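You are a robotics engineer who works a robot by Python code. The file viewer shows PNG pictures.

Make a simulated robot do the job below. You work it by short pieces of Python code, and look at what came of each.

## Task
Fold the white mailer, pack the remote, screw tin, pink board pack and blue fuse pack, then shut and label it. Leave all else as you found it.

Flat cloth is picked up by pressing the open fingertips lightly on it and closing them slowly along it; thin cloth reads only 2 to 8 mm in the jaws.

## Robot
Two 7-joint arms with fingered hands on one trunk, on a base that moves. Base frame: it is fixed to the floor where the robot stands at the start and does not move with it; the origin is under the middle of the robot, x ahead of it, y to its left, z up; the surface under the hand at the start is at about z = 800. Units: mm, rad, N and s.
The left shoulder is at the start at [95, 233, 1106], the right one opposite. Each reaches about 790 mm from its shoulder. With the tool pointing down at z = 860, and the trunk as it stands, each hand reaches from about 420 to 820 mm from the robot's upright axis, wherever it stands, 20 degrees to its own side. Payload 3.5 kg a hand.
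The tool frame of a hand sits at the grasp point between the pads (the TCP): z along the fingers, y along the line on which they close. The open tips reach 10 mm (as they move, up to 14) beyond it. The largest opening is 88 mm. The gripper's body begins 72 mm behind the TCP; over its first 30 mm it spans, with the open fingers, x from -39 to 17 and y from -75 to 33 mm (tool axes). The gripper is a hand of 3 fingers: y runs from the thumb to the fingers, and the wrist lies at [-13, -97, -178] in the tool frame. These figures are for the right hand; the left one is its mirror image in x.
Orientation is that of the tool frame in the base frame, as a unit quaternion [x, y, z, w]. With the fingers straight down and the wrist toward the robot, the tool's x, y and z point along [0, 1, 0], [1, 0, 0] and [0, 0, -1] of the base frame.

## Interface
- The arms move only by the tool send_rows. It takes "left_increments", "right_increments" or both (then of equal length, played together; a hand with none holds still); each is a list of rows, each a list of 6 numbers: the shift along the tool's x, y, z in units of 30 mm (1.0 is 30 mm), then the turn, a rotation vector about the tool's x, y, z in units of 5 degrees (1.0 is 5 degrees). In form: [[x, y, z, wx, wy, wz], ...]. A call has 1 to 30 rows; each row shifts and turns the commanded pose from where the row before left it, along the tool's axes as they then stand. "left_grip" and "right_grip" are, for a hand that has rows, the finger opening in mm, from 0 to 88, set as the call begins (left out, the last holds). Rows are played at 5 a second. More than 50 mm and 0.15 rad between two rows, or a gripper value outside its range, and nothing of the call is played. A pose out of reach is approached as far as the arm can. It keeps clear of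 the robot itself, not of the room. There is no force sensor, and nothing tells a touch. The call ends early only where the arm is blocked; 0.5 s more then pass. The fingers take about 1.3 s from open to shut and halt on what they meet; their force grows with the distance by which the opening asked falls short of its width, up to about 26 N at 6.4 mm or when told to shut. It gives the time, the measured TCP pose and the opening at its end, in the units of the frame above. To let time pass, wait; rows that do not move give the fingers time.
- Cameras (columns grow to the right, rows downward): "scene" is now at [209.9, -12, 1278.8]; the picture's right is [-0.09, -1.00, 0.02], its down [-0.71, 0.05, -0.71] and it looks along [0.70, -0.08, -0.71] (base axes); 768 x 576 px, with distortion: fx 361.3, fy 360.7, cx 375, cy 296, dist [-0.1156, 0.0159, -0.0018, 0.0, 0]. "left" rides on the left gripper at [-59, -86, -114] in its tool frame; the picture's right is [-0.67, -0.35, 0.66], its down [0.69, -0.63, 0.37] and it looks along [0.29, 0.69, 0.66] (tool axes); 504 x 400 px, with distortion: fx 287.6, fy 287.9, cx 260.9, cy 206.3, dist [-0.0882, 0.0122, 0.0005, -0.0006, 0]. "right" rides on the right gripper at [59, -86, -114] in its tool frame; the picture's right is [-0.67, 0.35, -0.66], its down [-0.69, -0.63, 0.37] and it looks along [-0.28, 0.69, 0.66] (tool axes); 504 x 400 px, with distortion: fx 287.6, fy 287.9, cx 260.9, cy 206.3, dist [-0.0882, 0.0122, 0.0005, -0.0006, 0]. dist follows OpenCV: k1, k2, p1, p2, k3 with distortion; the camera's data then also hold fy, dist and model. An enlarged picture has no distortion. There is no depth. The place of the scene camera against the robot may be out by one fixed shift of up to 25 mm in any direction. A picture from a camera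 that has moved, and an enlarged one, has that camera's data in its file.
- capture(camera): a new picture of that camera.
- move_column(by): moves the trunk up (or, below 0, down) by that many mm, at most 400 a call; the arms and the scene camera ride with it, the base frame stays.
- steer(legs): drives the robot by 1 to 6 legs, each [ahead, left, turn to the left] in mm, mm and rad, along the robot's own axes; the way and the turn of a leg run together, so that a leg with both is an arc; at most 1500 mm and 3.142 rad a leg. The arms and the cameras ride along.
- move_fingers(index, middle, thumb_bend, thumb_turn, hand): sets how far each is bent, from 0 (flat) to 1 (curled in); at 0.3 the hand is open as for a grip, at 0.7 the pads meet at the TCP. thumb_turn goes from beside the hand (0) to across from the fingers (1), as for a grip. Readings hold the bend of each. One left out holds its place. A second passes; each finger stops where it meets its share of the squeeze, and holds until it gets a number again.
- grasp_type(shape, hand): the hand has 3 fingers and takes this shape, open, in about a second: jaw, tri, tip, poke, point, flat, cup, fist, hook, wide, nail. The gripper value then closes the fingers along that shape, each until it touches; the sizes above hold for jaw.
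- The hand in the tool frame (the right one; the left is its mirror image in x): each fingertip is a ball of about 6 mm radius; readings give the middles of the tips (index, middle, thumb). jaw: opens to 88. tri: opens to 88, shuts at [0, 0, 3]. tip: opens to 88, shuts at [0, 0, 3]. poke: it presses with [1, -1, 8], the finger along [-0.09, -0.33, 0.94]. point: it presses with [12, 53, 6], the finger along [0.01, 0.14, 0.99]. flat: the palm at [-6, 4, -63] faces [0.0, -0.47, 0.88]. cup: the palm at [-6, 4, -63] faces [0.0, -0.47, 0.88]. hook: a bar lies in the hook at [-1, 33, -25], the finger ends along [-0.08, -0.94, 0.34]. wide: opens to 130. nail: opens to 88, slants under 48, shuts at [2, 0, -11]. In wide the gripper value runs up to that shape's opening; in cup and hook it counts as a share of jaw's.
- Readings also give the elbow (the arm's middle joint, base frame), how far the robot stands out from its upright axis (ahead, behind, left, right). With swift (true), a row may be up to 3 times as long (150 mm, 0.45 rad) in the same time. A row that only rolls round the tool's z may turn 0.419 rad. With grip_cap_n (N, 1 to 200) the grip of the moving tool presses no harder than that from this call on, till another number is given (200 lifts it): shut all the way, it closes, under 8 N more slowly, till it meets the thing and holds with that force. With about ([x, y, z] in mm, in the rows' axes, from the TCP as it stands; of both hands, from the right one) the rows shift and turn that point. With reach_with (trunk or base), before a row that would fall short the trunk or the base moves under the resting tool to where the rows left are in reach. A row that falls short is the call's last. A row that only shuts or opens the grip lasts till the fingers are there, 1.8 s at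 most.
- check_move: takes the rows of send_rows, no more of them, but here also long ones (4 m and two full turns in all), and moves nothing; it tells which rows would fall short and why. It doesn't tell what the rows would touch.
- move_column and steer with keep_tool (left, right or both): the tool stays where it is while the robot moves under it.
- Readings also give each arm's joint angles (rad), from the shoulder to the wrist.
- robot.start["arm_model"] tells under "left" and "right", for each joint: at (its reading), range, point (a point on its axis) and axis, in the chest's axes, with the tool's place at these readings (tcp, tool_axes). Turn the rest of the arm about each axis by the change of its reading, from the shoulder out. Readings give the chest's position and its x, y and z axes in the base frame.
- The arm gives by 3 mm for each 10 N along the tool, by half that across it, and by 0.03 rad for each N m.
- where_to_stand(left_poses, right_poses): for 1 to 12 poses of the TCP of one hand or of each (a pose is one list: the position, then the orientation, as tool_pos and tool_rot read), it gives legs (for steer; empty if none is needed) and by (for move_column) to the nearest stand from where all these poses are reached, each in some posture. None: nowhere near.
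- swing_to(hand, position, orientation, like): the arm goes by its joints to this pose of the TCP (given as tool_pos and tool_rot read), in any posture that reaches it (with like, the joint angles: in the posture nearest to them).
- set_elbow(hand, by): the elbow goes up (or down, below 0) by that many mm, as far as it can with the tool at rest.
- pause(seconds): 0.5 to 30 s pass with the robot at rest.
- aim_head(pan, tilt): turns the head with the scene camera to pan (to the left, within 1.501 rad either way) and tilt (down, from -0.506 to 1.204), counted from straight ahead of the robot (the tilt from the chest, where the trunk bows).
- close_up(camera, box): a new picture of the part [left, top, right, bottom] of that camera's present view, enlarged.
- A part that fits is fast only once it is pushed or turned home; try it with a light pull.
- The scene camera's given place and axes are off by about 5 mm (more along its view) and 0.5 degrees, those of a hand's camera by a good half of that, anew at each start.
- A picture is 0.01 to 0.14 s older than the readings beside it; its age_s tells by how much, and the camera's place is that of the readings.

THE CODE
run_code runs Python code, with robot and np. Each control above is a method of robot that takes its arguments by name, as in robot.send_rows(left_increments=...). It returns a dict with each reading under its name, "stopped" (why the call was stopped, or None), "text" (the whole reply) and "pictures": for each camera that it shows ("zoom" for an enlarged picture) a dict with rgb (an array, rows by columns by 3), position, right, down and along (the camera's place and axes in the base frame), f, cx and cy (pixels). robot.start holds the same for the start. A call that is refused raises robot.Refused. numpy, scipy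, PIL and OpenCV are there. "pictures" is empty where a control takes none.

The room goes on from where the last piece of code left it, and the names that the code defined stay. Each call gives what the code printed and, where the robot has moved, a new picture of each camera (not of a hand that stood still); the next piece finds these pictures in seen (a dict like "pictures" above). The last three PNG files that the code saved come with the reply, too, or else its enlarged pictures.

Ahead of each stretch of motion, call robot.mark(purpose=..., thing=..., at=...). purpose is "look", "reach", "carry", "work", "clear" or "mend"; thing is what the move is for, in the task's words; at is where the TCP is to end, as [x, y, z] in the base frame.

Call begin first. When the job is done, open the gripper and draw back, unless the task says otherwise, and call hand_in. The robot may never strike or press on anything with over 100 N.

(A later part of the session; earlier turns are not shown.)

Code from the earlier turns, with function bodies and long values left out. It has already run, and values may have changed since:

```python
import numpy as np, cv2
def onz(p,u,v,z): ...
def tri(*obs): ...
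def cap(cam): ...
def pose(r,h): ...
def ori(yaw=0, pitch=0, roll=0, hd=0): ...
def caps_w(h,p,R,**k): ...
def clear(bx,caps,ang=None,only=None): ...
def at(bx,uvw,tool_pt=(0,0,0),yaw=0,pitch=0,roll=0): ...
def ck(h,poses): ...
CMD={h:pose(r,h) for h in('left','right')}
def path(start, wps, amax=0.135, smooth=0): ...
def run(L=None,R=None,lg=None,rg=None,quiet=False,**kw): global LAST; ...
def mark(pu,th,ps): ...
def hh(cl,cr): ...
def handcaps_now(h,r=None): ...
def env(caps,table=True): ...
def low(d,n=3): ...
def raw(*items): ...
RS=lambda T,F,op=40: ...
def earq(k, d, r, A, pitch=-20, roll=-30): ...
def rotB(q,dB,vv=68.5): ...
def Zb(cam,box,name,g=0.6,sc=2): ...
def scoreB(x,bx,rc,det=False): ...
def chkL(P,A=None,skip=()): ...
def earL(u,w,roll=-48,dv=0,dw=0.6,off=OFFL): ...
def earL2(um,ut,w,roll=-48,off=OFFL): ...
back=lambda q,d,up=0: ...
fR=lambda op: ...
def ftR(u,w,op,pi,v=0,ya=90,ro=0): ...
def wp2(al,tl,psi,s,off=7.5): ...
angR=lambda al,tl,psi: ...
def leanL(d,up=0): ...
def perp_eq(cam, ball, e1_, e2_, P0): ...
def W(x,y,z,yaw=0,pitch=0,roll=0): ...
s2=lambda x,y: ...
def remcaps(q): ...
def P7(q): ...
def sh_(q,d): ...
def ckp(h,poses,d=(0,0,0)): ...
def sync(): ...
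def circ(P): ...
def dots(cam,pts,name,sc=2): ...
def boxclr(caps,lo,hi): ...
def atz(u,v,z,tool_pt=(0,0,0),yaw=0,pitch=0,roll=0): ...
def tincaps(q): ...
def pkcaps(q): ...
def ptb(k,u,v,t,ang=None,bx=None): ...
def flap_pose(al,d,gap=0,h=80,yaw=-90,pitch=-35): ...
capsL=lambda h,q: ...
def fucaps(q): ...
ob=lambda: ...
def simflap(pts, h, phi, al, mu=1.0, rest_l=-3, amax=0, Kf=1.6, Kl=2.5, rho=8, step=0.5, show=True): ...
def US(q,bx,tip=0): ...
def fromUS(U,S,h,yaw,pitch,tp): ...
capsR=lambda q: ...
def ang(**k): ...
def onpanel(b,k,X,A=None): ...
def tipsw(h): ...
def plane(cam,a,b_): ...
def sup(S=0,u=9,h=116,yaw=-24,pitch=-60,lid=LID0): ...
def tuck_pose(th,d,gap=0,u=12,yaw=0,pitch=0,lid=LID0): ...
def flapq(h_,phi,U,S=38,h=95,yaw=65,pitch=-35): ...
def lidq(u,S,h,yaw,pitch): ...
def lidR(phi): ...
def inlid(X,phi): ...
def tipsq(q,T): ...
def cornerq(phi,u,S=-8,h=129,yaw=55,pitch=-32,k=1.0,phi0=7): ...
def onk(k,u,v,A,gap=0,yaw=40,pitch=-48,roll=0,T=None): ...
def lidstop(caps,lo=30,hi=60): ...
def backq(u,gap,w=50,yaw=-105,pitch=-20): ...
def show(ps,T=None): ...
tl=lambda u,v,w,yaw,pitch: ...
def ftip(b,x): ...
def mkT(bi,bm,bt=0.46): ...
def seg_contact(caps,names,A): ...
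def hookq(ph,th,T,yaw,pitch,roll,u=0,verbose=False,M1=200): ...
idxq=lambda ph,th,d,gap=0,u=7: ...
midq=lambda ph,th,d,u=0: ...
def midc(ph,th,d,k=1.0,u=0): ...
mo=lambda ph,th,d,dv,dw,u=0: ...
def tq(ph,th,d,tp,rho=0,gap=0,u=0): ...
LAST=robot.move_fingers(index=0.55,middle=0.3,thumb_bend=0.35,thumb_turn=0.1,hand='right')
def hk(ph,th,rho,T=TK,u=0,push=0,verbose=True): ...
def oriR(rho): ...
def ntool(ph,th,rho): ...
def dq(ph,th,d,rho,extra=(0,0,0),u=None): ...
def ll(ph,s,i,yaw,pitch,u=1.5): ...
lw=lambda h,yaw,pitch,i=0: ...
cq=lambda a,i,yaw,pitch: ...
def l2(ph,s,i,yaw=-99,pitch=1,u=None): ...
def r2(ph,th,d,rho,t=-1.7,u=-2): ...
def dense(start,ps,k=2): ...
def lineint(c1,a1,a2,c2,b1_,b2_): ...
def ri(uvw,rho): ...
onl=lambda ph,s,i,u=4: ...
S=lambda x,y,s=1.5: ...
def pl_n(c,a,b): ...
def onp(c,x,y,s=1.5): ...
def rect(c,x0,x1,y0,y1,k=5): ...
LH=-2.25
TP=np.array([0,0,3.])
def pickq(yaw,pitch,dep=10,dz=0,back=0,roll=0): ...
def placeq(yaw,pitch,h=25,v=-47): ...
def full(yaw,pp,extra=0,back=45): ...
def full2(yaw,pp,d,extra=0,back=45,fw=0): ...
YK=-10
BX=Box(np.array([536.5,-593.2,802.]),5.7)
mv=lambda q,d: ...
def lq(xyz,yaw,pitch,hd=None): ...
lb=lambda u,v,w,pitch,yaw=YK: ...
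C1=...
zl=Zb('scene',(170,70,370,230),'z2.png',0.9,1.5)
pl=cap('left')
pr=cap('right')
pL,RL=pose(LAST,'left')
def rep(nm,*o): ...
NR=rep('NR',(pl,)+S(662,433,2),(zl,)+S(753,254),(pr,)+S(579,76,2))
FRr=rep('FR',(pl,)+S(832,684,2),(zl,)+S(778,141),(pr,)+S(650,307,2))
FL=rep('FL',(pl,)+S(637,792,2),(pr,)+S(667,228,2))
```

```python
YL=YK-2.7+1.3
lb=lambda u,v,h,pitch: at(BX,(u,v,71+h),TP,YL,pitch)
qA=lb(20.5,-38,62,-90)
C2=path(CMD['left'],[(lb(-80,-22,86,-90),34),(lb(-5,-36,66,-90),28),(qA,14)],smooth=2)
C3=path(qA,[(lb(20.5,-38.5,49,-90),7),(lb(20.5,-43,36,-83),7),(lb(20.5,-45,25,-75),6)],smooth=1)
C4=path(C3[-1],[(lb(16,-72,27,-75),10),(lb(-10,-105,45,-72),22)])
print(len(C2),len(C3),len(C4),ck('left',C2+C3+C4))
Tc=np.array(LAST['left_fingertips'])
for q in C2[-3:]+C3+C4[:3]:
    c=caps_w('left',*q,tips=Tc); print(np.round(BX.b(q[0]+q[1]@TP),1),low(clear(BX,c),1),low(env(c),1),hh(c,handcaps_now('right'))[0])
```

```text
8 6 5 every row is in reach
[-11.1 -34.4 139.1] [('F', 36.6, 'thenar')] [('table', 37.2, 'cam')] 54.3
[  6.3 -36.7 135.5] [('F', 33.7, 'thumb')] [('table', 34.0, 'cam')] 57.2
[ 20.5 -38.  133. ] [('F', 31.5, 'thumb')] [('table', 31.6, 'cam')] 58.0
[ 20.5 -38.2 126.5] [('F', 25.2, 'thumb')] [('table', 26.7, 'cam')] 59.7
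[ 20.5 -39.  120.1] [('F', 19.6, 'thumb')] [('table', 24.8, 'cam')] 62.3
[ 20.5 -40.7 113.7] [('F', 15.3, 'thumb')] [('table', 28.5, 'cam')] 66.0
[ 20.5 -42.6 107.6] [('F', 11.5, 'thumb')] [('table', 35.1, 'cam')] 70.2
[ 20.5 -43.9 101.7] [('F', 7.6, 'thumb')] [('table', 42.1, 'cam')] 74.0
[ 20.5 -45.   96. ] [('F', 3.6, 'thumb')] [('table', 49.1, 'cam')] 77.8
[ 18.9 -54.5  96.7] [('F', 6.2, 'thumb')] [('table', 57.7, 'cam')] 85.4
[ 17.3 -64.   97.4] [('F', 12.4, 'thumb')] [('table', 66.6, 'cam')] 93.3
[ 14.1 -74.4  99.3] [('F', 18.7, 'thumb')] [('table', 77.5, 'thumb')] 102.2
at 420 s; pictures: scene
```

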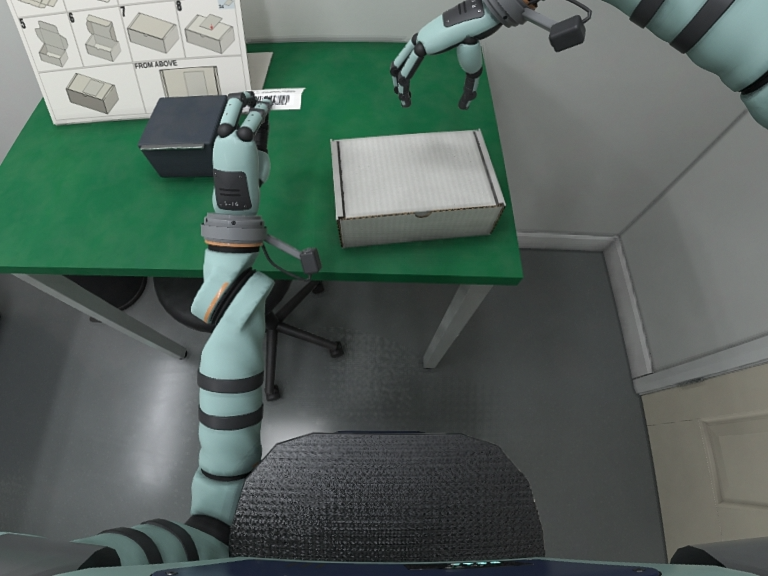

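```python
qA=lb(20.5,-38,66,-90)
C2=path(CMD['left'],[(lb(-80,-22,90,-90),34),(lb(-5,-36,70,-90),28),(qA,14)],smooth=2)
mark('carry','label',qA)
run(C2,None)
print(LAST['left_elbow'],LAST['left_joint angles'])
z=Zb('scene',(320,100,520,250),'z2.png',1.1,1.5)
pl=cap('left'); pr=cap('right'); raw((pr,2),(z,1.5),(pl,2)); print(BX.b(tipsw('left')))
```

```text
left uvw [ 20.3 -41.6 138. ] err [ 0.4 -0.7  1. ] rot(deg) [ 0.  -0.1 -0.1] open 0.0 [0.7, 0.71, 0.72, 1.0] tips [[-4.1, 3.1, 3.8], [10.3, 3.2, 2.9], [-0.2, -4.7, 1.2]]
right uvw [ 22.   32.9 153.5] err [-0.3  1.5  0.5] rot(deg) [-0.1  0.4 -0.1] open 55.5 [0.45, 0.44, 0.44, 0.99] tips [[4.6, 33.6, 3.1], [-8.7, 33.6, 3.0], [0.5, -34.2, 3.1]]
t 423.2 stopped None chest [39.5, -548.3, 1093.0]
[187.3, -336.3, 801.0] [0.515, 0.037, -0.911, 1.681, 0.89, 1.155, -1.745]
[[ 25.  -38.7 141.1]
 [ 10.7 -36.7 141.2]
 [ 20.7 -40.5 133.3]]
at 423 s; pictures: scene, left, z1.png, z2.png, z3.png
```

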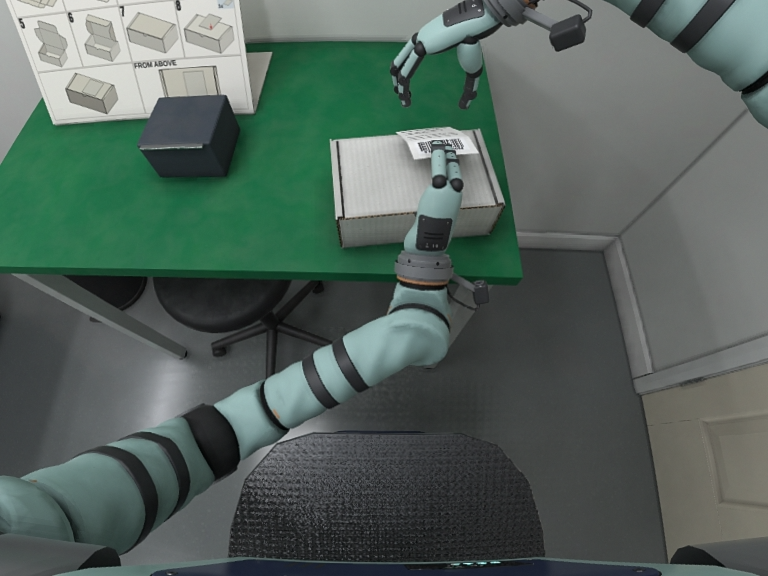

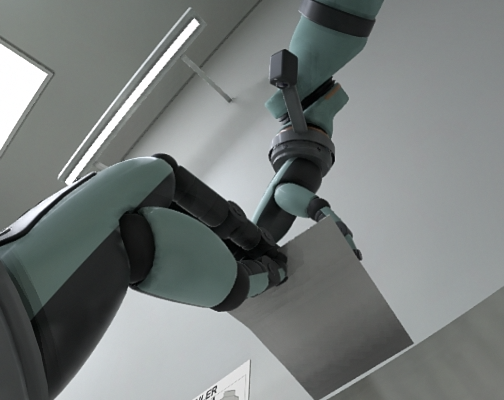

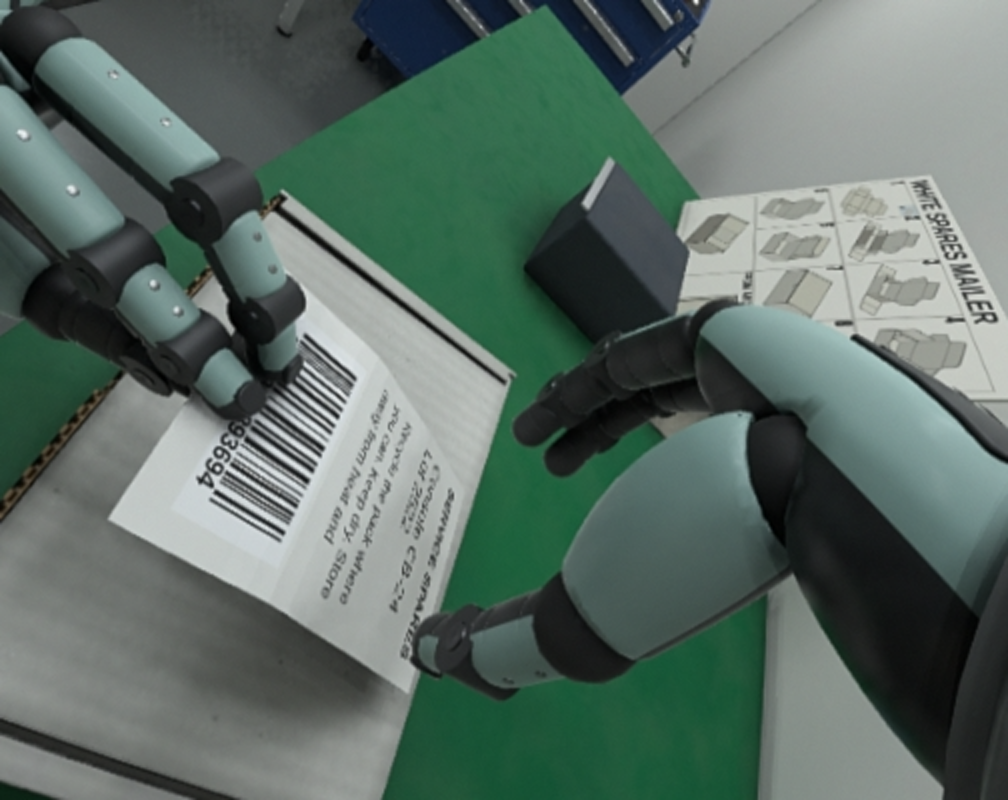

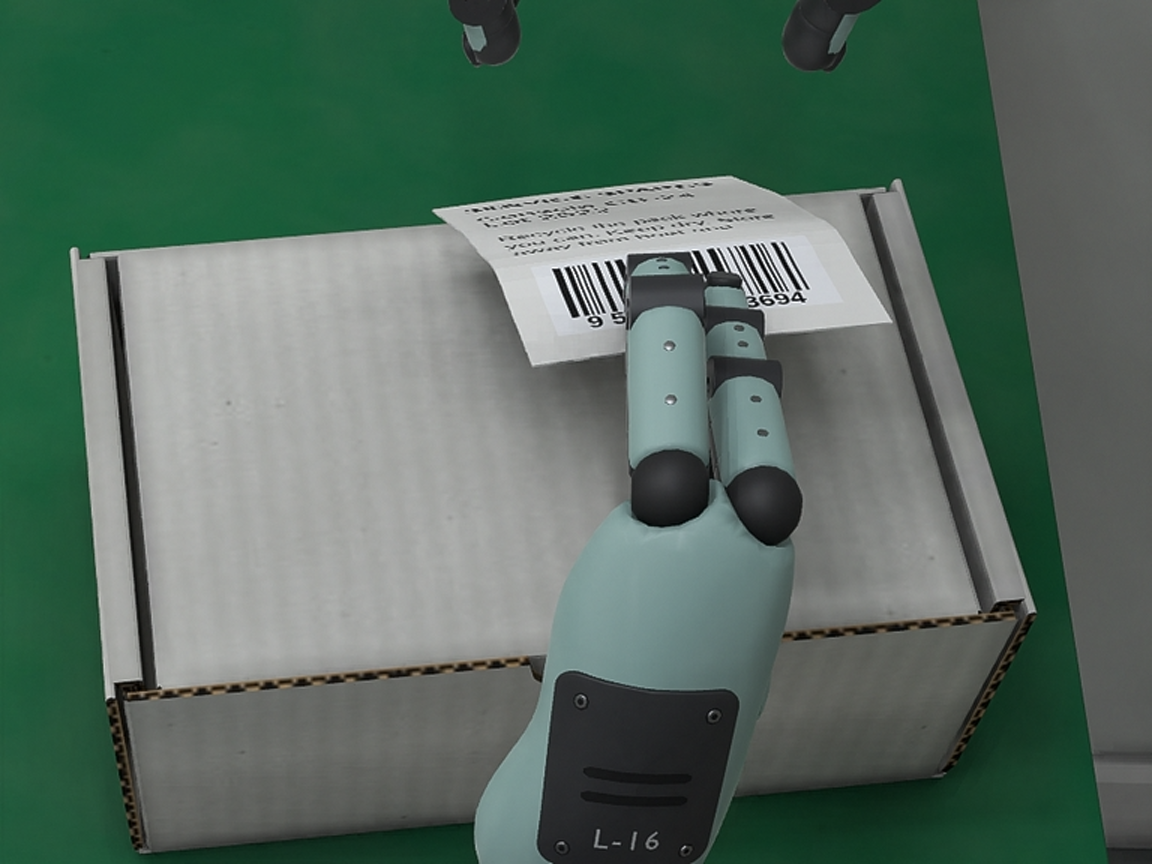

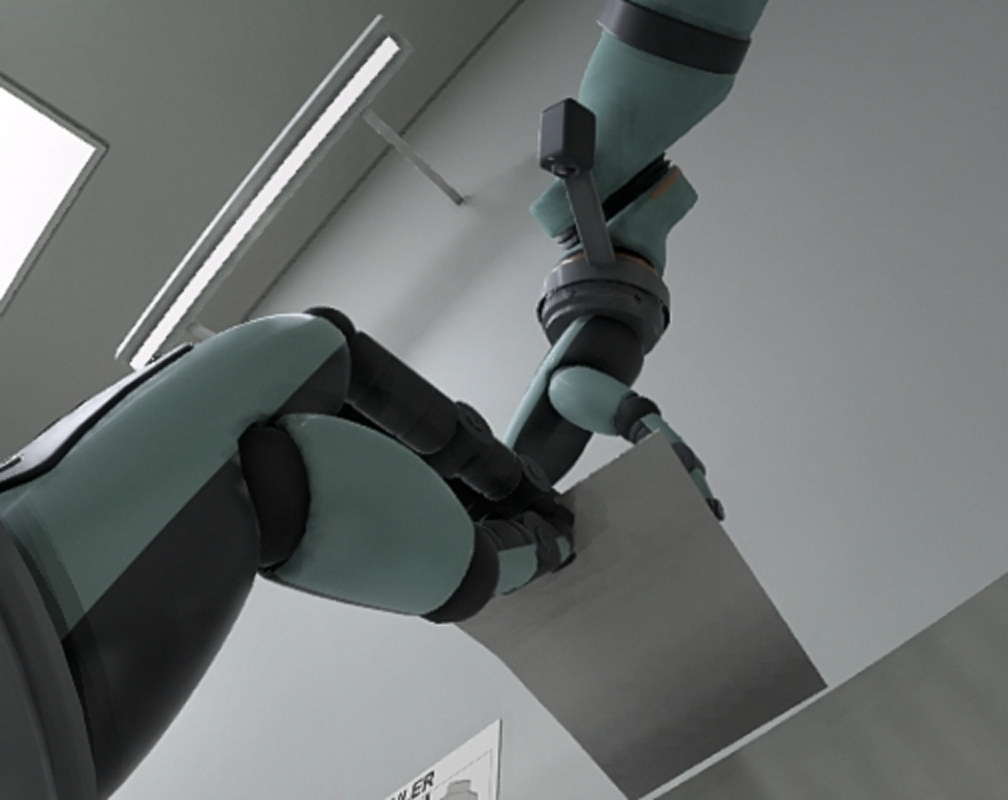

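```python
def rb(nm,*o):
    X,res=tri(*o); print(nm,np.round(BX.b(X),1),res); return BX.b(X)
rb('box back-left top',(z,)+S(75,249),(pr,)+S(514,376,2)); rb('box front-left top',(z,)+S(106,698),(pr,)+S(282,191,2))
nr=rb('NR',(z,)+S(892,322),(pr,)+S(109,519,2)); nl=rb('NL',(z,)+S(532,366),(pr,)+S(286,273,2))
fr=rb('FR',(z,)+S(730,177),(pr,)+S(405,693,2)); fl=rb('FL',(z,)+S(432,210),(pr,)+S(462,484,2))
rb('FR 3',(z,)+S(730,177),(pr,)+S(405,693,2),(pl,)+S(827,686,2)); rb('NR 3',(z,)+S(892,322),(pr,)+S(109,519,2),(pl,)+S(660,431,2))
print('headings',[round(float(np.degrees(np.arctan2((a-b)[1],(a-b)[0]))),1) for a,b in ((nr,nl),(fr,fl))],[round(float(np.degrees(np.arctan2(-(a-b)[0],(a-b)[1]))),1) for a,b in ((fr,nr),(fl,nl))])
for nm,px in (('BL',(75,249)),('BR',(897,181)),('FL',(106,698)),('FR',(1035,614))): print(nm,np.round(BX.b(onz(z,*S(*px),802+73)),1))
```

```text
box back-left top [-108.5   69.6   72.6] [1.0, 1.0]
box front-left top [-109.5  -70.2   72.3] [0.7, 0.7]
NR [ 62.1 -44.9 142.7] [0.2, 0.2]
NL [-13.4 -46.3 140.5] [0.0, 0.0]
FR [57.2 53.7 93.1] [0.9, 0.9]
FL [-19.1  48.3  95.4] [0.7, 0.7]
FR 3 [57.  57.5 87.6] [2.6, 1.6, 1.5]
NR 3 [ 61.7 -43.7 140. ] [1.6, 1.4, 1.7]
headings [1.1, 4.1] [2.9, 3.5]
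BL [-108.8   70.4   73. ]
BR [108.7  70.7  73. ]
FL [-109.8  -70.1   73. ]
FR [109.6 -70.3  73. ]
at 423 s; pictures: none, as the robot has not moved
```

```python
YL=YL-2.5; UL=17.2
C3=path(CMD['left'],[(lb(UL,-37.5,57,-90),6),(lb(UL,-37.7,48,-90),6),(lb(UL,-42,36,-83),6.5),(lb(UL,-45,25,-75),6)],smooth=1)
C4=path(C3[-1],[(lb(13,-72,27,-75),10),(lb(-10,-105,45,-72),22)])
t_=ck('left',C3+C4); print(t_); assert 'every row' in t_
mark('carry','label',C3[-1])
run(C3,None)
z=Zb('scene',(320,100,520,250),'z2.png',1.1,1.5)
pl=cap('left'); pr=cap('right'); raw((pr,2),(z,1.5),(pl,2)); print(BX.b(tipsw('left')))
```

```text
every row is in reach
left uvw [ 15.7 -48.3  95.6] err [-0.8 -0.5 -1.2] rot(deg) [ 0.2  0.1 -0.2] open 0.0 [0.7, 0.71, 0.72, 1.0] tips [[-4.1, 3.1, 3.8], [10.3, 3.2, 2.9], [-1.0, -3.4, 2.2]]
right uvw [ 21.9  33.  153.6] err [-0.4  1.6  0.6] rot(deg) [-0.1  0.4 -0.1] open 55.5 [0.45, 0.44, 0.44, 0.99] tips [[4.6, 33.6, 3.1], [-8.7, 33.6, 3.0], [0.5, -34.2, 3.1]]
t 425.1 stopped None chest [39.0, -548.0, 1093.4]
[[ 20.7 -45.   97.6]
 [  6.6 -42.3  98. ]
 [ 16.9 -47.3  91.7]]
at 425 s; pictures: scene, left, z1.png, z2.png, z3.png
```

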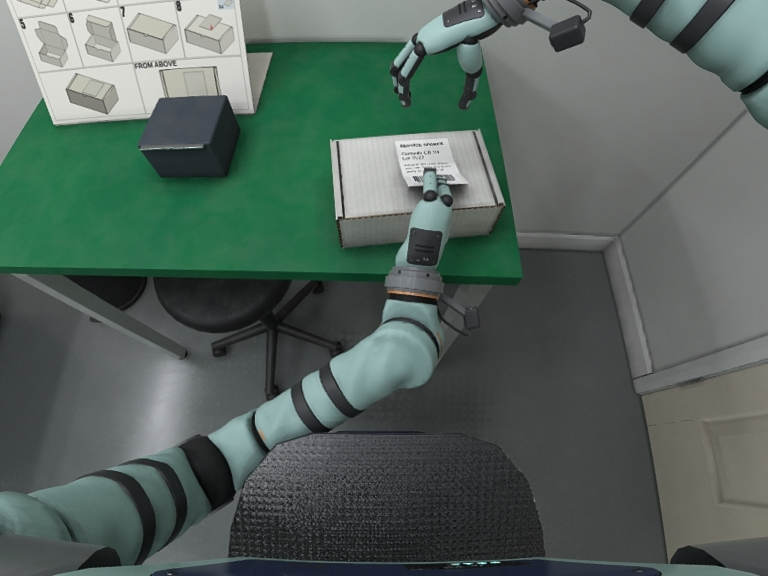

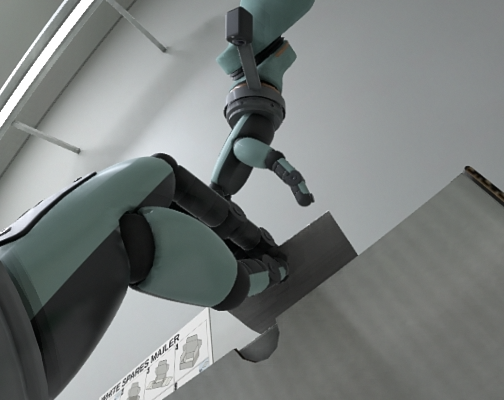

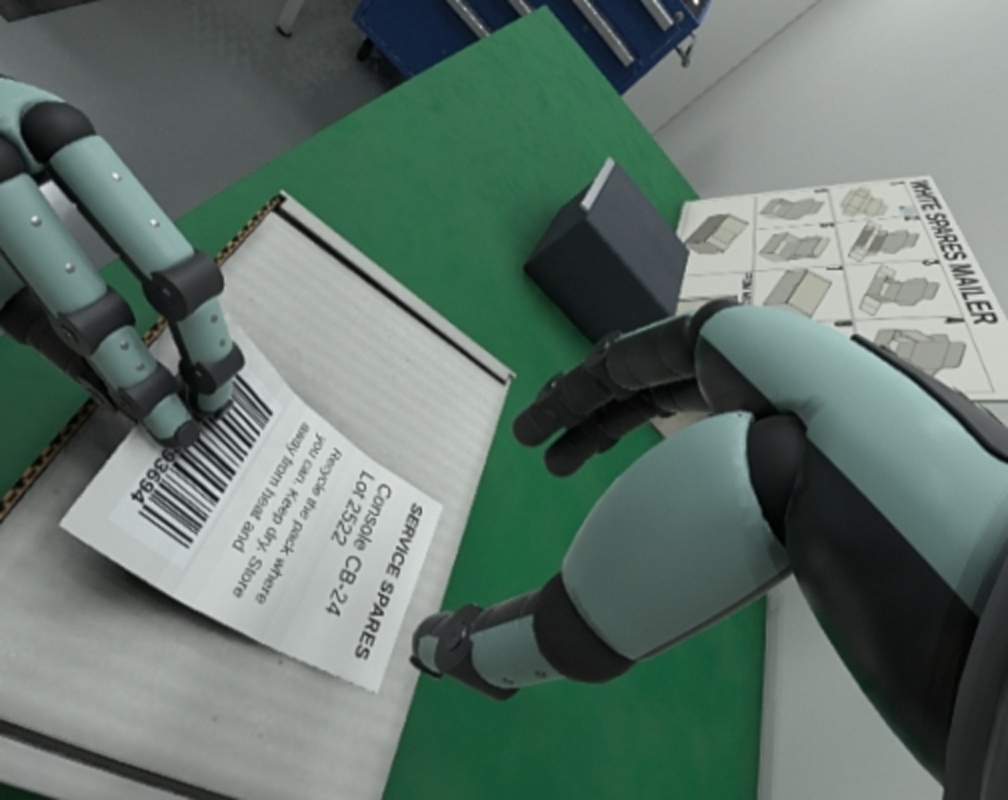

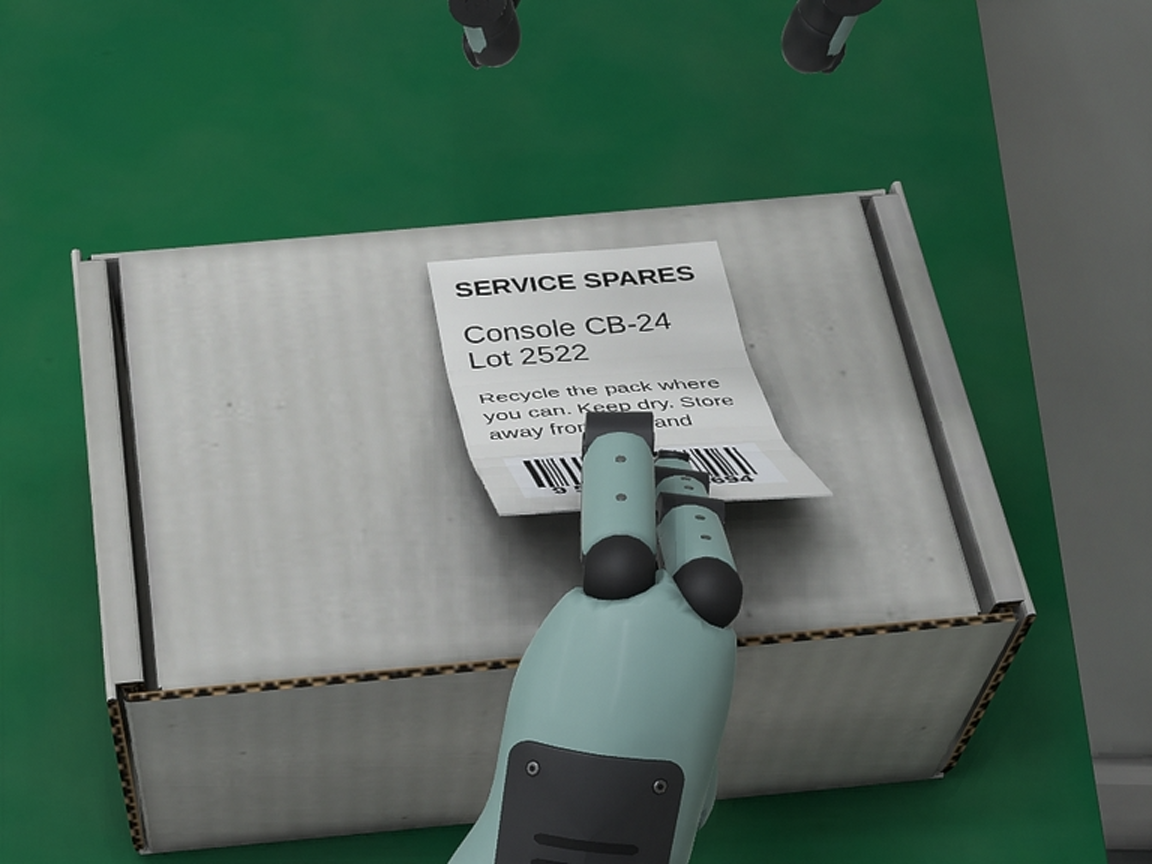

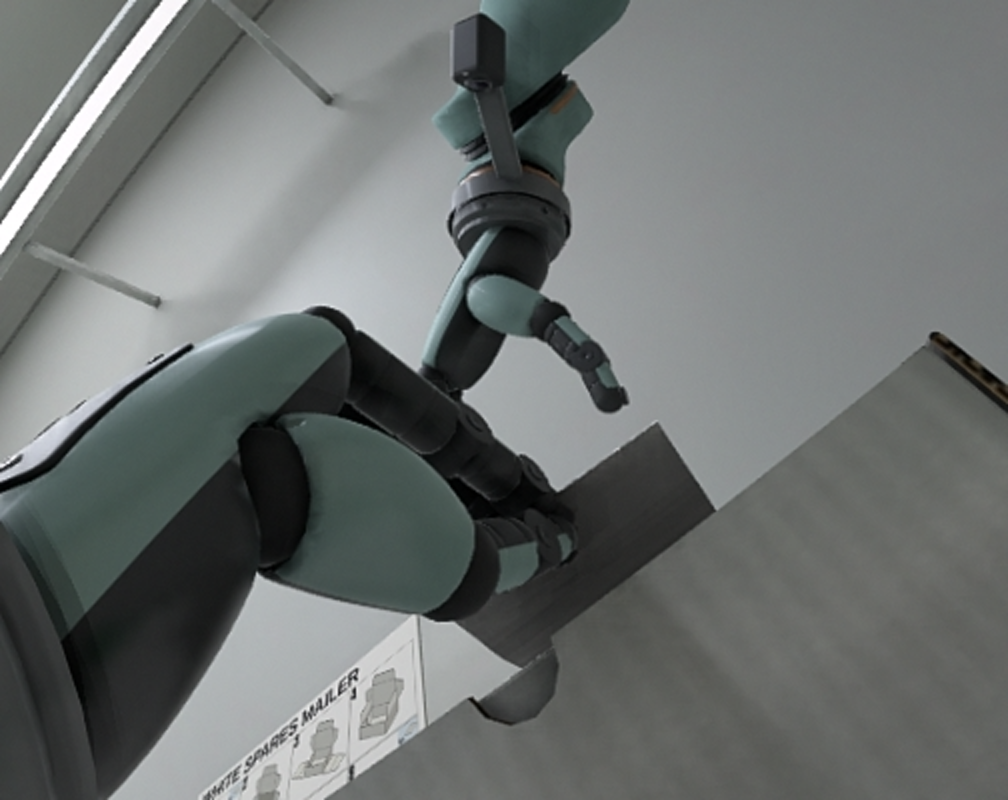

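```python
fr=rb('FR',(z,)+S(716,241),(pr,)+S(378,691,2)); fl=rb('FL',(z,)+S(427,262),(pr,)+S(443,506,2))
nr=rb('NR',(z,)+S(832,495),(pr,)+S(61,524,2)); nl=rb('NL',(z,)+S(499,516),(pr,)+S(233,315,2))
for nm,px in (('FL',(427,262)),('FR',(716,241)),('back edge',(560,218)),('BL',(76,251)),('BR',(897,183))): print(nm,np.round(BX.b(onz(z,*S(*px),802+72)),1))
print('headings',[round(float(np.degrees(np.arctan2((a-b)[1],(a-b)[0]))),1) for a,b in ((nr,nl),(fr,fl))],[round(float(np.degrees(np.arctan2(-(a-b)[0],(a-b)[1]))),1) for a,b in ((fr,nr),(fl,nl))])
print(BX.b(tipsw('right')))
```

```text
FR [56.4 52.8 75.3] [0.3, 0.3]
FL [-18.7  54.   74.7] [0.6, 0.6]
NR [ 57.4 -53.8 101.9] [0.1, 0.1]
NL [-18.4 -52.2 103.3] [0.3, 0.3]
FL [-18.4  57.6  72. ]
FR [57.6 56.6 72. ]
back edge [18.4 69.2 72. ]
BL [-108.9   71.5   72. ]
BR [109.2  71.8  72. ]
headings [-1.2, -0.9] [0.5, 0.2]
[[-12.   35.  150.7]
 [ -9.4  48.  150.8]
 [ 55.3  25.9 150.3]]
at 425 s; pictures: none, as the robot has not moved
```

```python
lidw=lambda v: float(ptb('lid',0,138+(69-v),0,ang(lid=91))[2])
pq=lambda v,dz: at(BX,(19.5,v,lidw(v)+5.5+dz),(-1,0,3.2),90,0)
print([round(lidw(v),1) for v in (40,0,-40)])
R1=path(CMD['right'],[(pq(39,14),18),(pq(39,-4),6)],smooth=1)
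t_=ck('right',R1+[pq(39,8),pq(0,8),pq(0,-4),pq(-40,8),pq(-40,-4)]); print(t_,hh(handcaps_now('left'),caps_w('right',*R1[-1],opening=56))); assert 'every row' in t_
mark('work','label: press it on',R1[-1])
run(None,R1,rg=10)
print(BX.b(tipsw('right')))
run(None,[R1[-1]],rg=50)
z=Zb('scene',(320,100,520,250),'z2.png',1.1,1.5)
pl=cap('left'); pr=cap('right'); raw((pr,2),(z,1.5)); print(BX.b(tipsw('right')))
```

```text
[70.0, 68.6, 67.2]
every row is in reach (66.5, 'midtip', 'idx')
left uvw [ 15.5 -48.3  95.8] err [-1.  -0.5 -1. ] rot(deg) [ 0.4 -0.  -0.1] open 0.0 [0.7, 0.71, 0.71, 1.0] tips [[-6.5, 1.5, 3.2], [8.9, 1.7, 3.0], [-1.4, -3.9, 2.3]]
right uvw [19.2 38.5 78.3] err [-0.3  0.5  3.7] rot(deg) [ 0.2  0.2 -0.1] open 10.2 [0.69, 0.69, 0.66, 1.0] tips [[5.0, 7.9, 2.2], [-9.5, 8.8, 1.6], [0.5, -6.3, 1.7]]
t 427.1 stopped None chest [39.0, -546.7, 1094.7]
[[11.3 33.5 76.1]
 [10.4 48.  76.8]
 [25.5 38.  76.6]]
left uvw [ 17.2 -50.3  96.3] err [ 0.7 -2.4 -0.5] rot(deg) [ 0.4  0.1 -0. ] open 0.0 [0.7, 0.71, 0.71, 1.0] tips [[-7.3, 2.6, 3.2], [8.9, 1.7, 3.0], [-1.4, -3.9, 2.3]]
right uvw [24.6 38.6 79.5] err [5.1 0.6 4.9] rot(deg) [ 0.3 -0.6 -0.1] open 17.8 [0.73, 0.63, 0.66, 1.0] tips [[4.5, 4.0, -3.2], [-9.5, 15.9, 0.3], [-0.2, -17.9, 4.8]]
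t 428.8 stopped None chest [37.7, -548.3, 1093.7]
[[20.5 34.  82.6]
 [ 8.7 48.1 79.1]
 [42.5 38.8 74.9]]
at 429 s; pictures: scene, right, z1.png, z2.png
```

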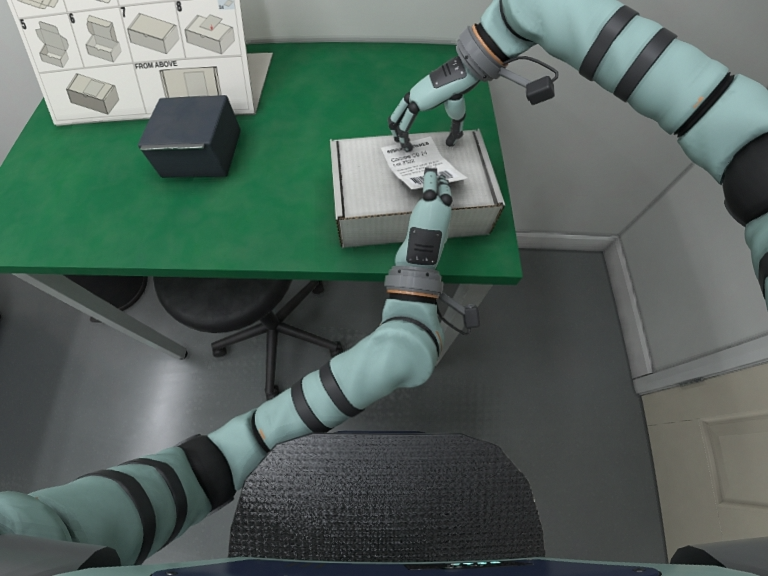

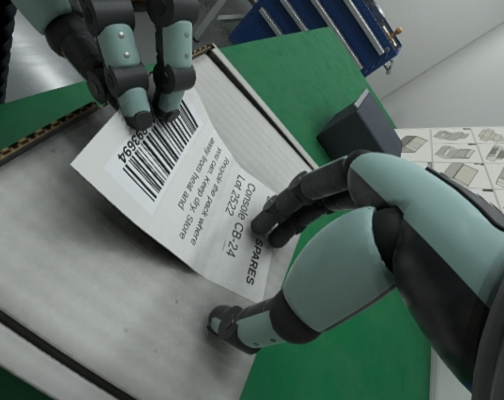

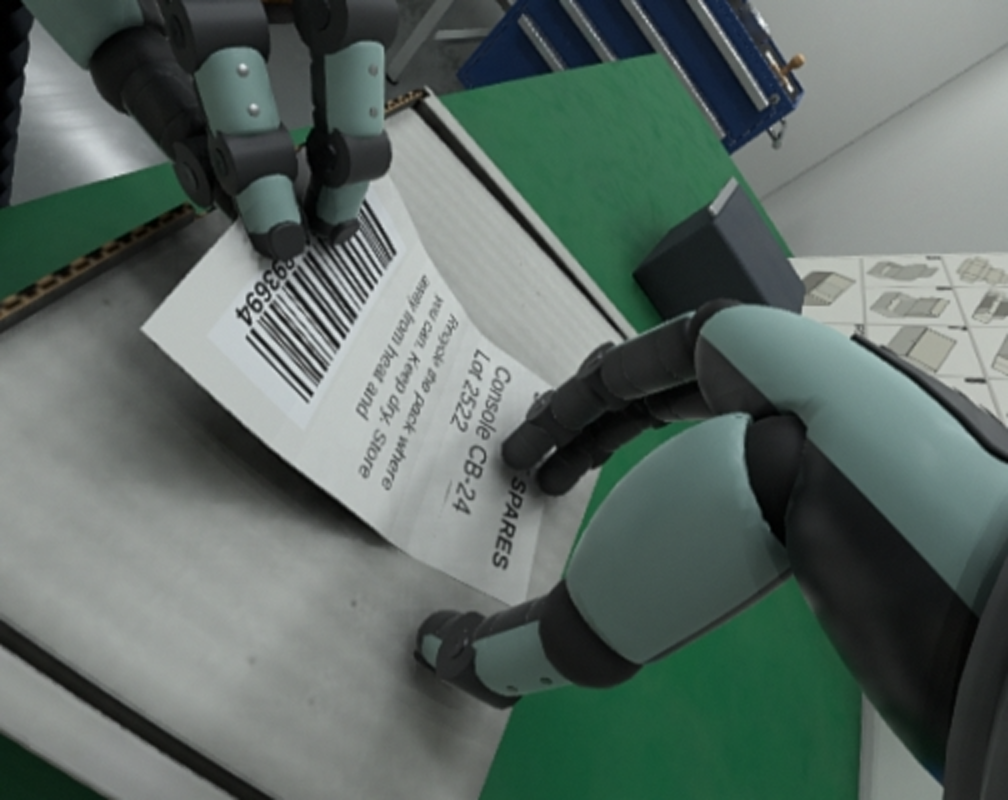

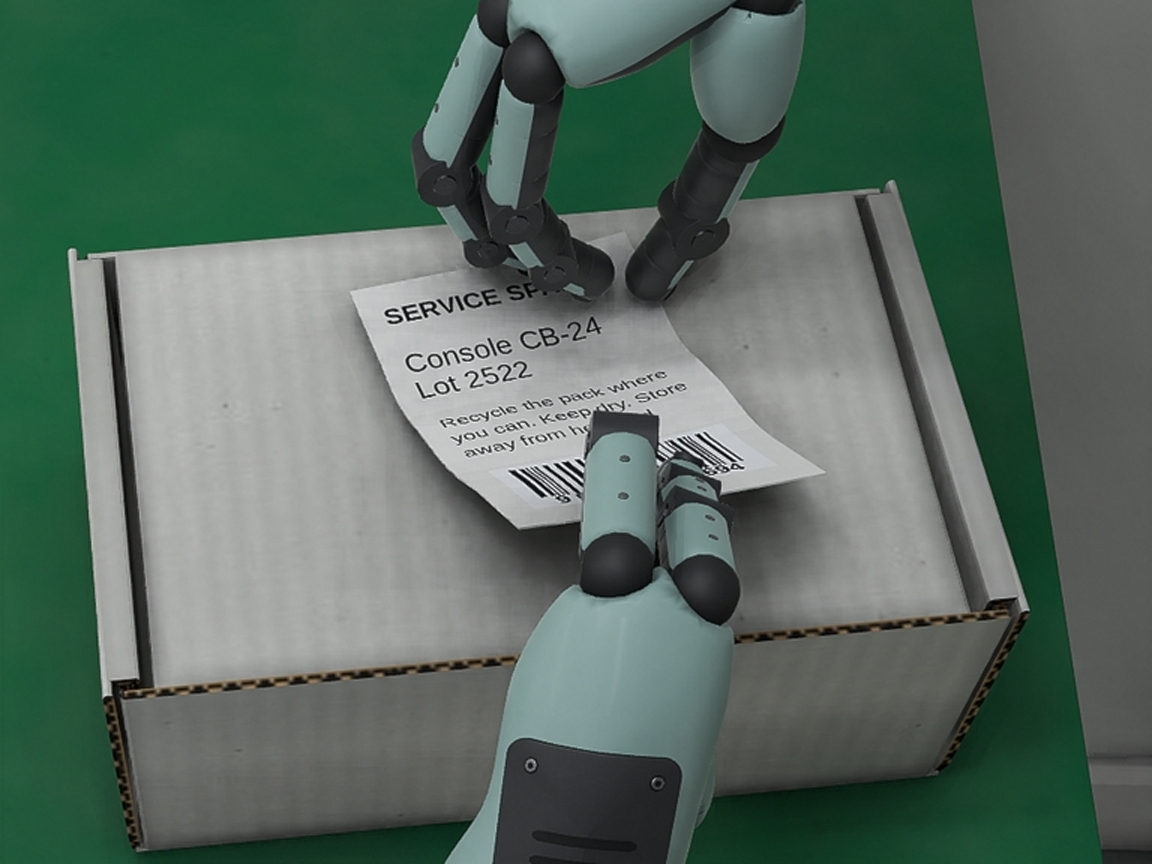

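```python
z=Zb('scene',(360,110,490,210),'z2.png',1.1,1.5)
pr=cap('right'); pl=cap('left'); raw((pr,2),(z,1.5),(pl,2))
print(robot.check_move(right_increments=[[0,0,0,0,0,0]])['text'][:700])
```

```text
every row is in reach
right fingertips at the last pose, as now bent (base frame): [[569.0, -584.0, 874.0], [583.0, -580.0, 875.0], [580.0, -644.0, 876.0]]
at 429 s; pictures: scene, z1.png, z2.png, z3.png
```

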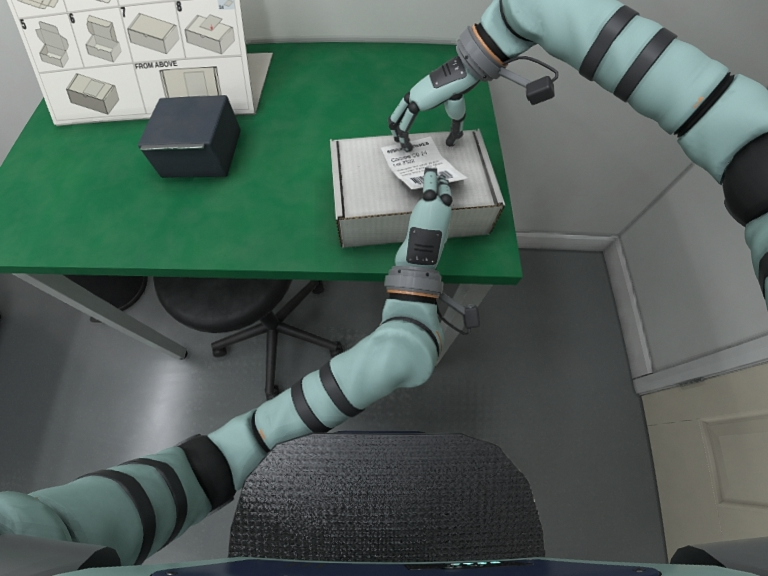

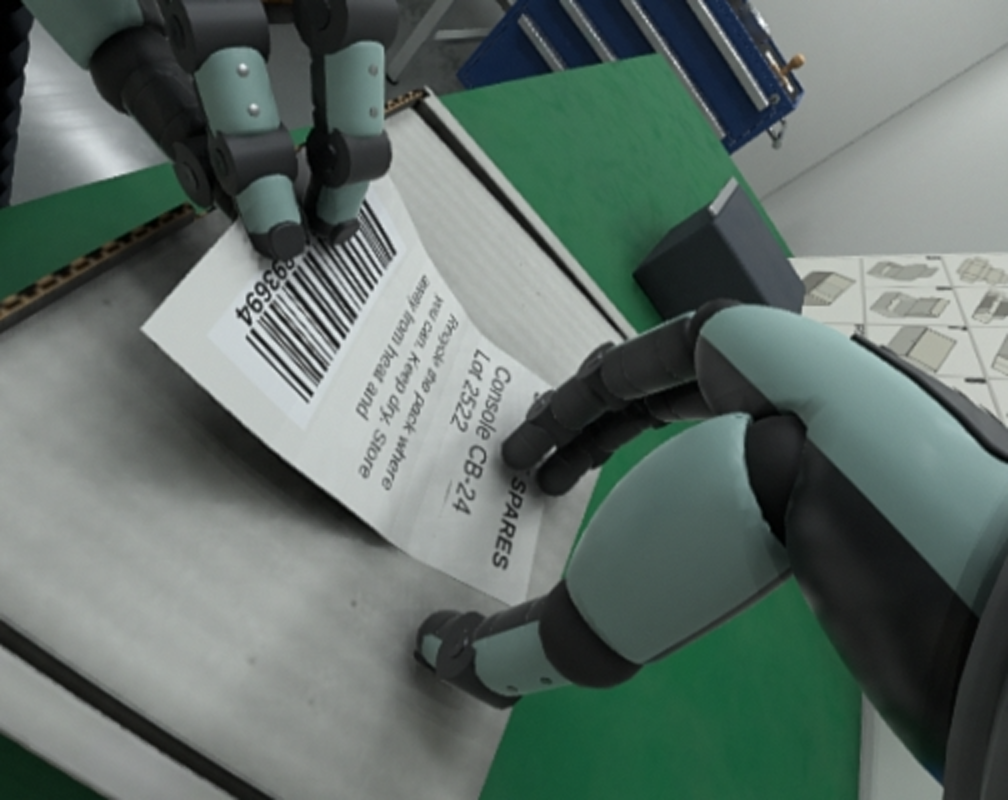

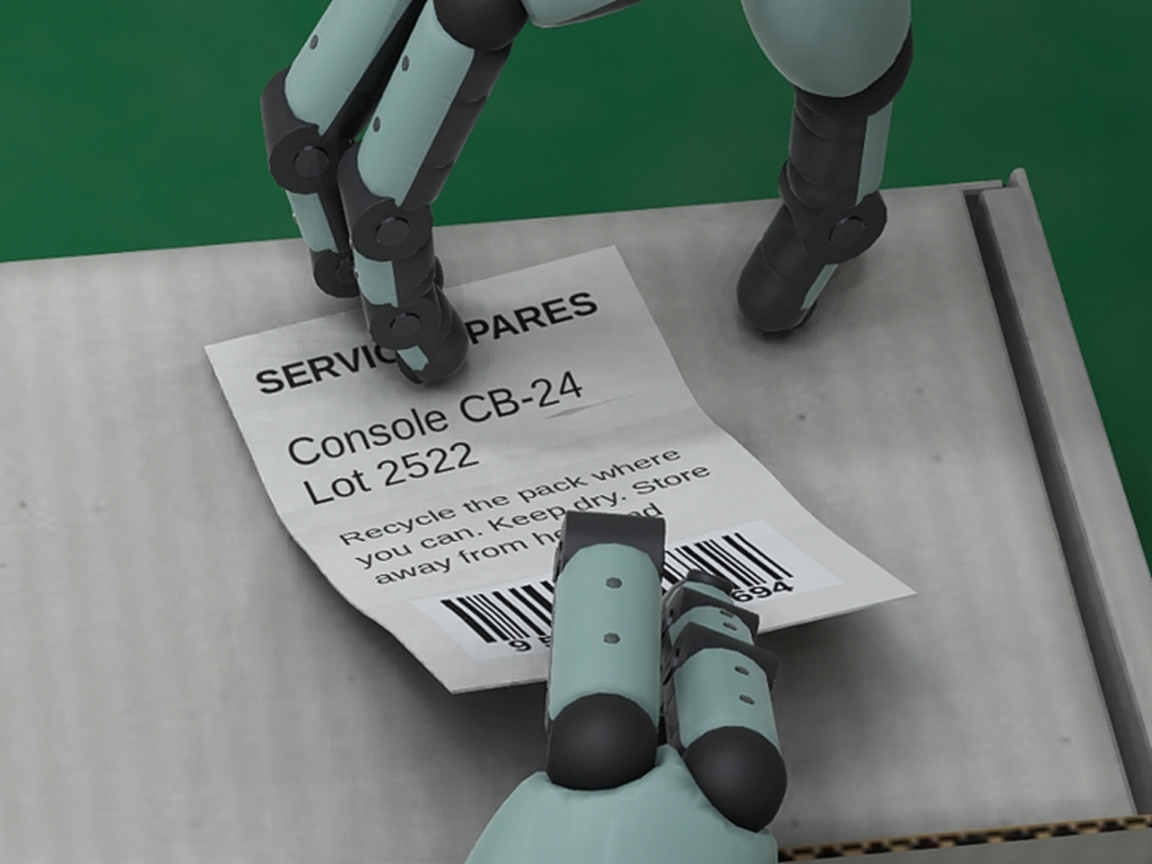

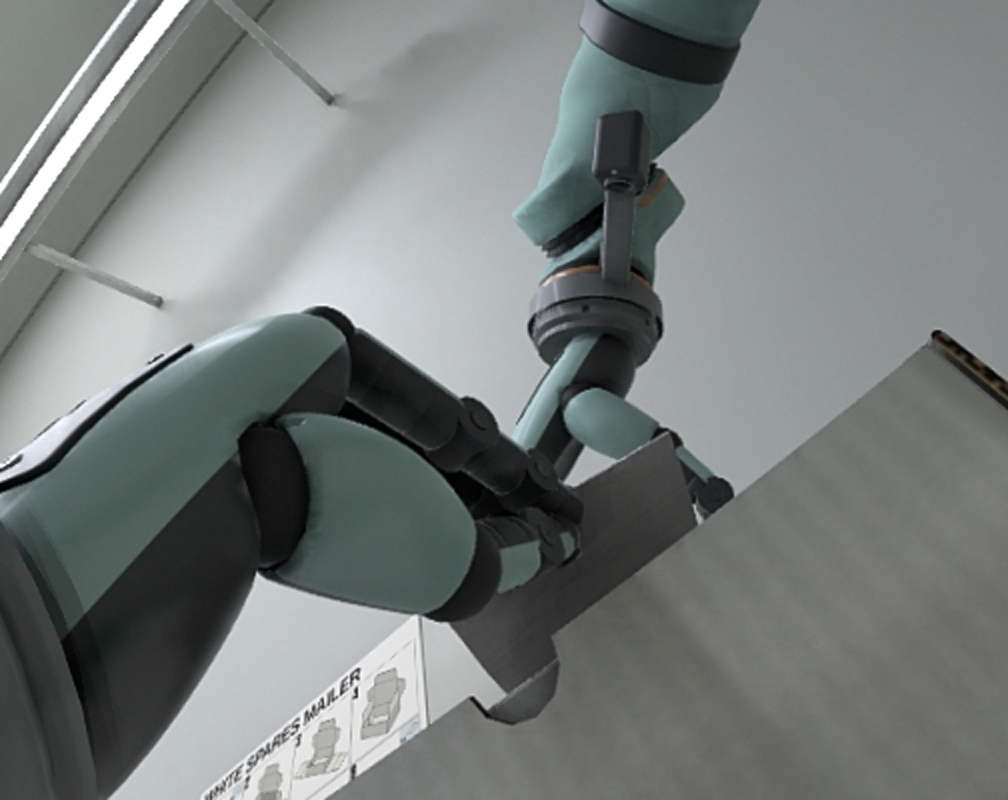

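```python
zb=Zb('scene',(320,100,520,250),'z2.png',1.1,1.5)
a=BX.b(onz(z,*S(204,347),802+72)); b=BX.b(onz(z,*S(614,245),802+72)); print('FL',a,'FR',b,'centre',(a+b)/2,'heading',np.degrees(np.arctan2((b-a)[1],(b-a)[0])))
nr=rb('NR',(z,)+S(916,593),(pr,)+S(141,328,2)); nl=rb('NL',(z,)+S(451,693),(pr,)+S(388,180,2))
print('near heading',np.degrees(np.arctan2((nr-nl)[1],(nr-nl)[0])),(nr+nl)/2)
print('BR corner',BX.b(onz(z,*S(1018,171),802+72)))
hd=np.arctan2((b-a)[1],(b-a)[0]); dn=np.array([np.sin(hd),-np.cos(hd),0])*115; print('flat near corners',a+dn,b+dn,'centre',(a+b)/2+dn/2)
```

```text
FL [-39.5  46.2  72. ] FR [34.8 61.9 72. ] centre [-2.4 54.1 72. ] heading 11.954695181175092
NR [ 59.7 -45.8 100.8] [1.3, 1.3]
NL [-14.7 -47.3  95.4] [3.8, 3.8]
near heading 1.0866556836713845 [ 22.5 -46.6  98.1]
BR corner [109.2  71.6  72. ]
flat near corners [-15.7 -66.3  72. ] [ 58.6 -50.6  72. ] centre [ 9.5 -2.2 72. ]
at 429 s; pictures: z2.png
```

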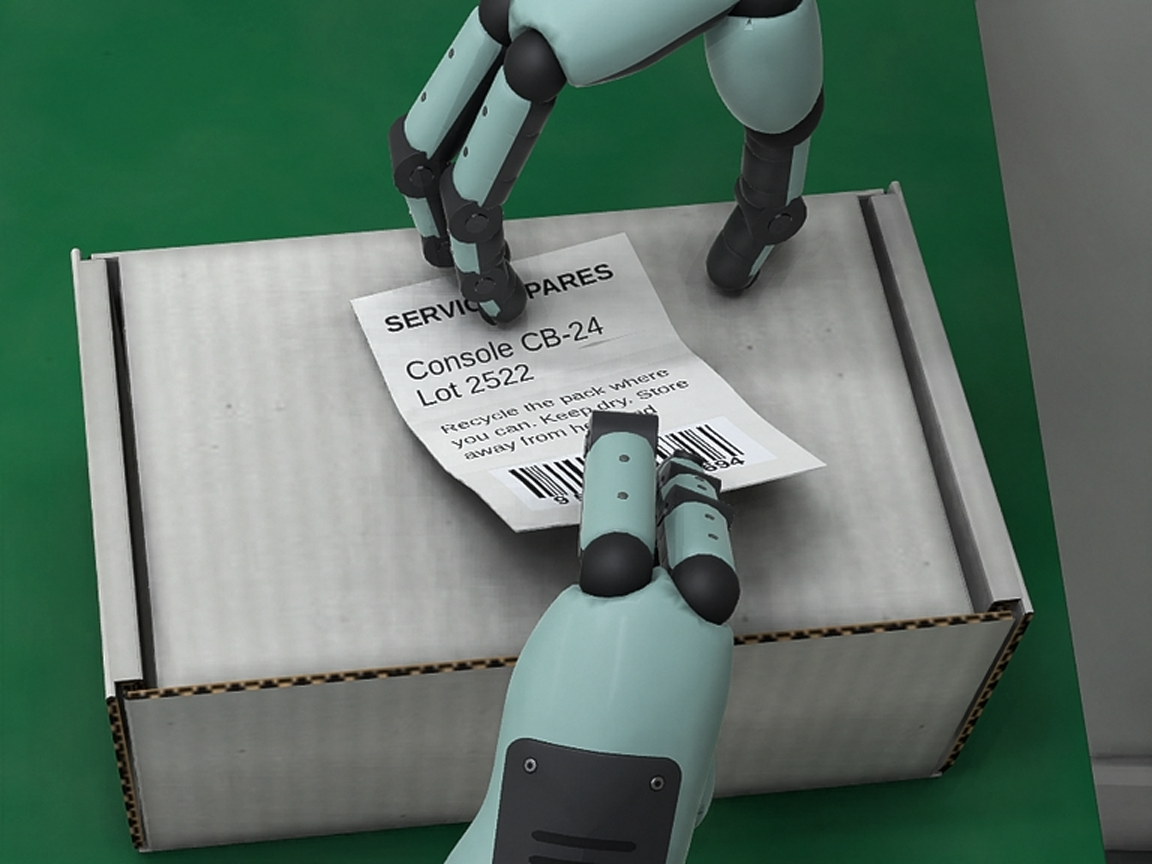

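```python
qu=pq(39,16)
mark('mend','label: let its far end go to square it',qu)
run(None,path(CMD['right'],[(qu,8)]))
z=Zb('scene',(360,110,490,210),'z2.png',1.1,1.5)
pr=cap('right'); pl=cap('left'); raw((pr,2),(z,1.5),(pl,2))
```

```text
left uvw [ 16.3 -48.7  96.1] err [-0.2 -0.9 -0.7] rot(deg) [ 0.4 -0.  -0.1] open 0.0 [0.7, 0.71, 0.71, 1.0] tips [[-8.6, 1.1, 3.3], [8.9, 1.7, 3.0], [-1.4, -3.9, 2.3]]
right uvw [18.4 38.  95.8] err [-1.1 -0.   1.2] rot(deg) [0.  0.1 0. ] open 49.5 [0.47, 0.47, 0.48, 1.0] tips [[4.7, 31.7, 3.0], [-9.7, 31.6, 4.3], [0.2, -31.9, 1.7]]
t 431.2 stopped None chest [40.0, -546.2, 1094.5]
at 431 s; pictures: scene, right, z1.png, z2.png, z3.png
```

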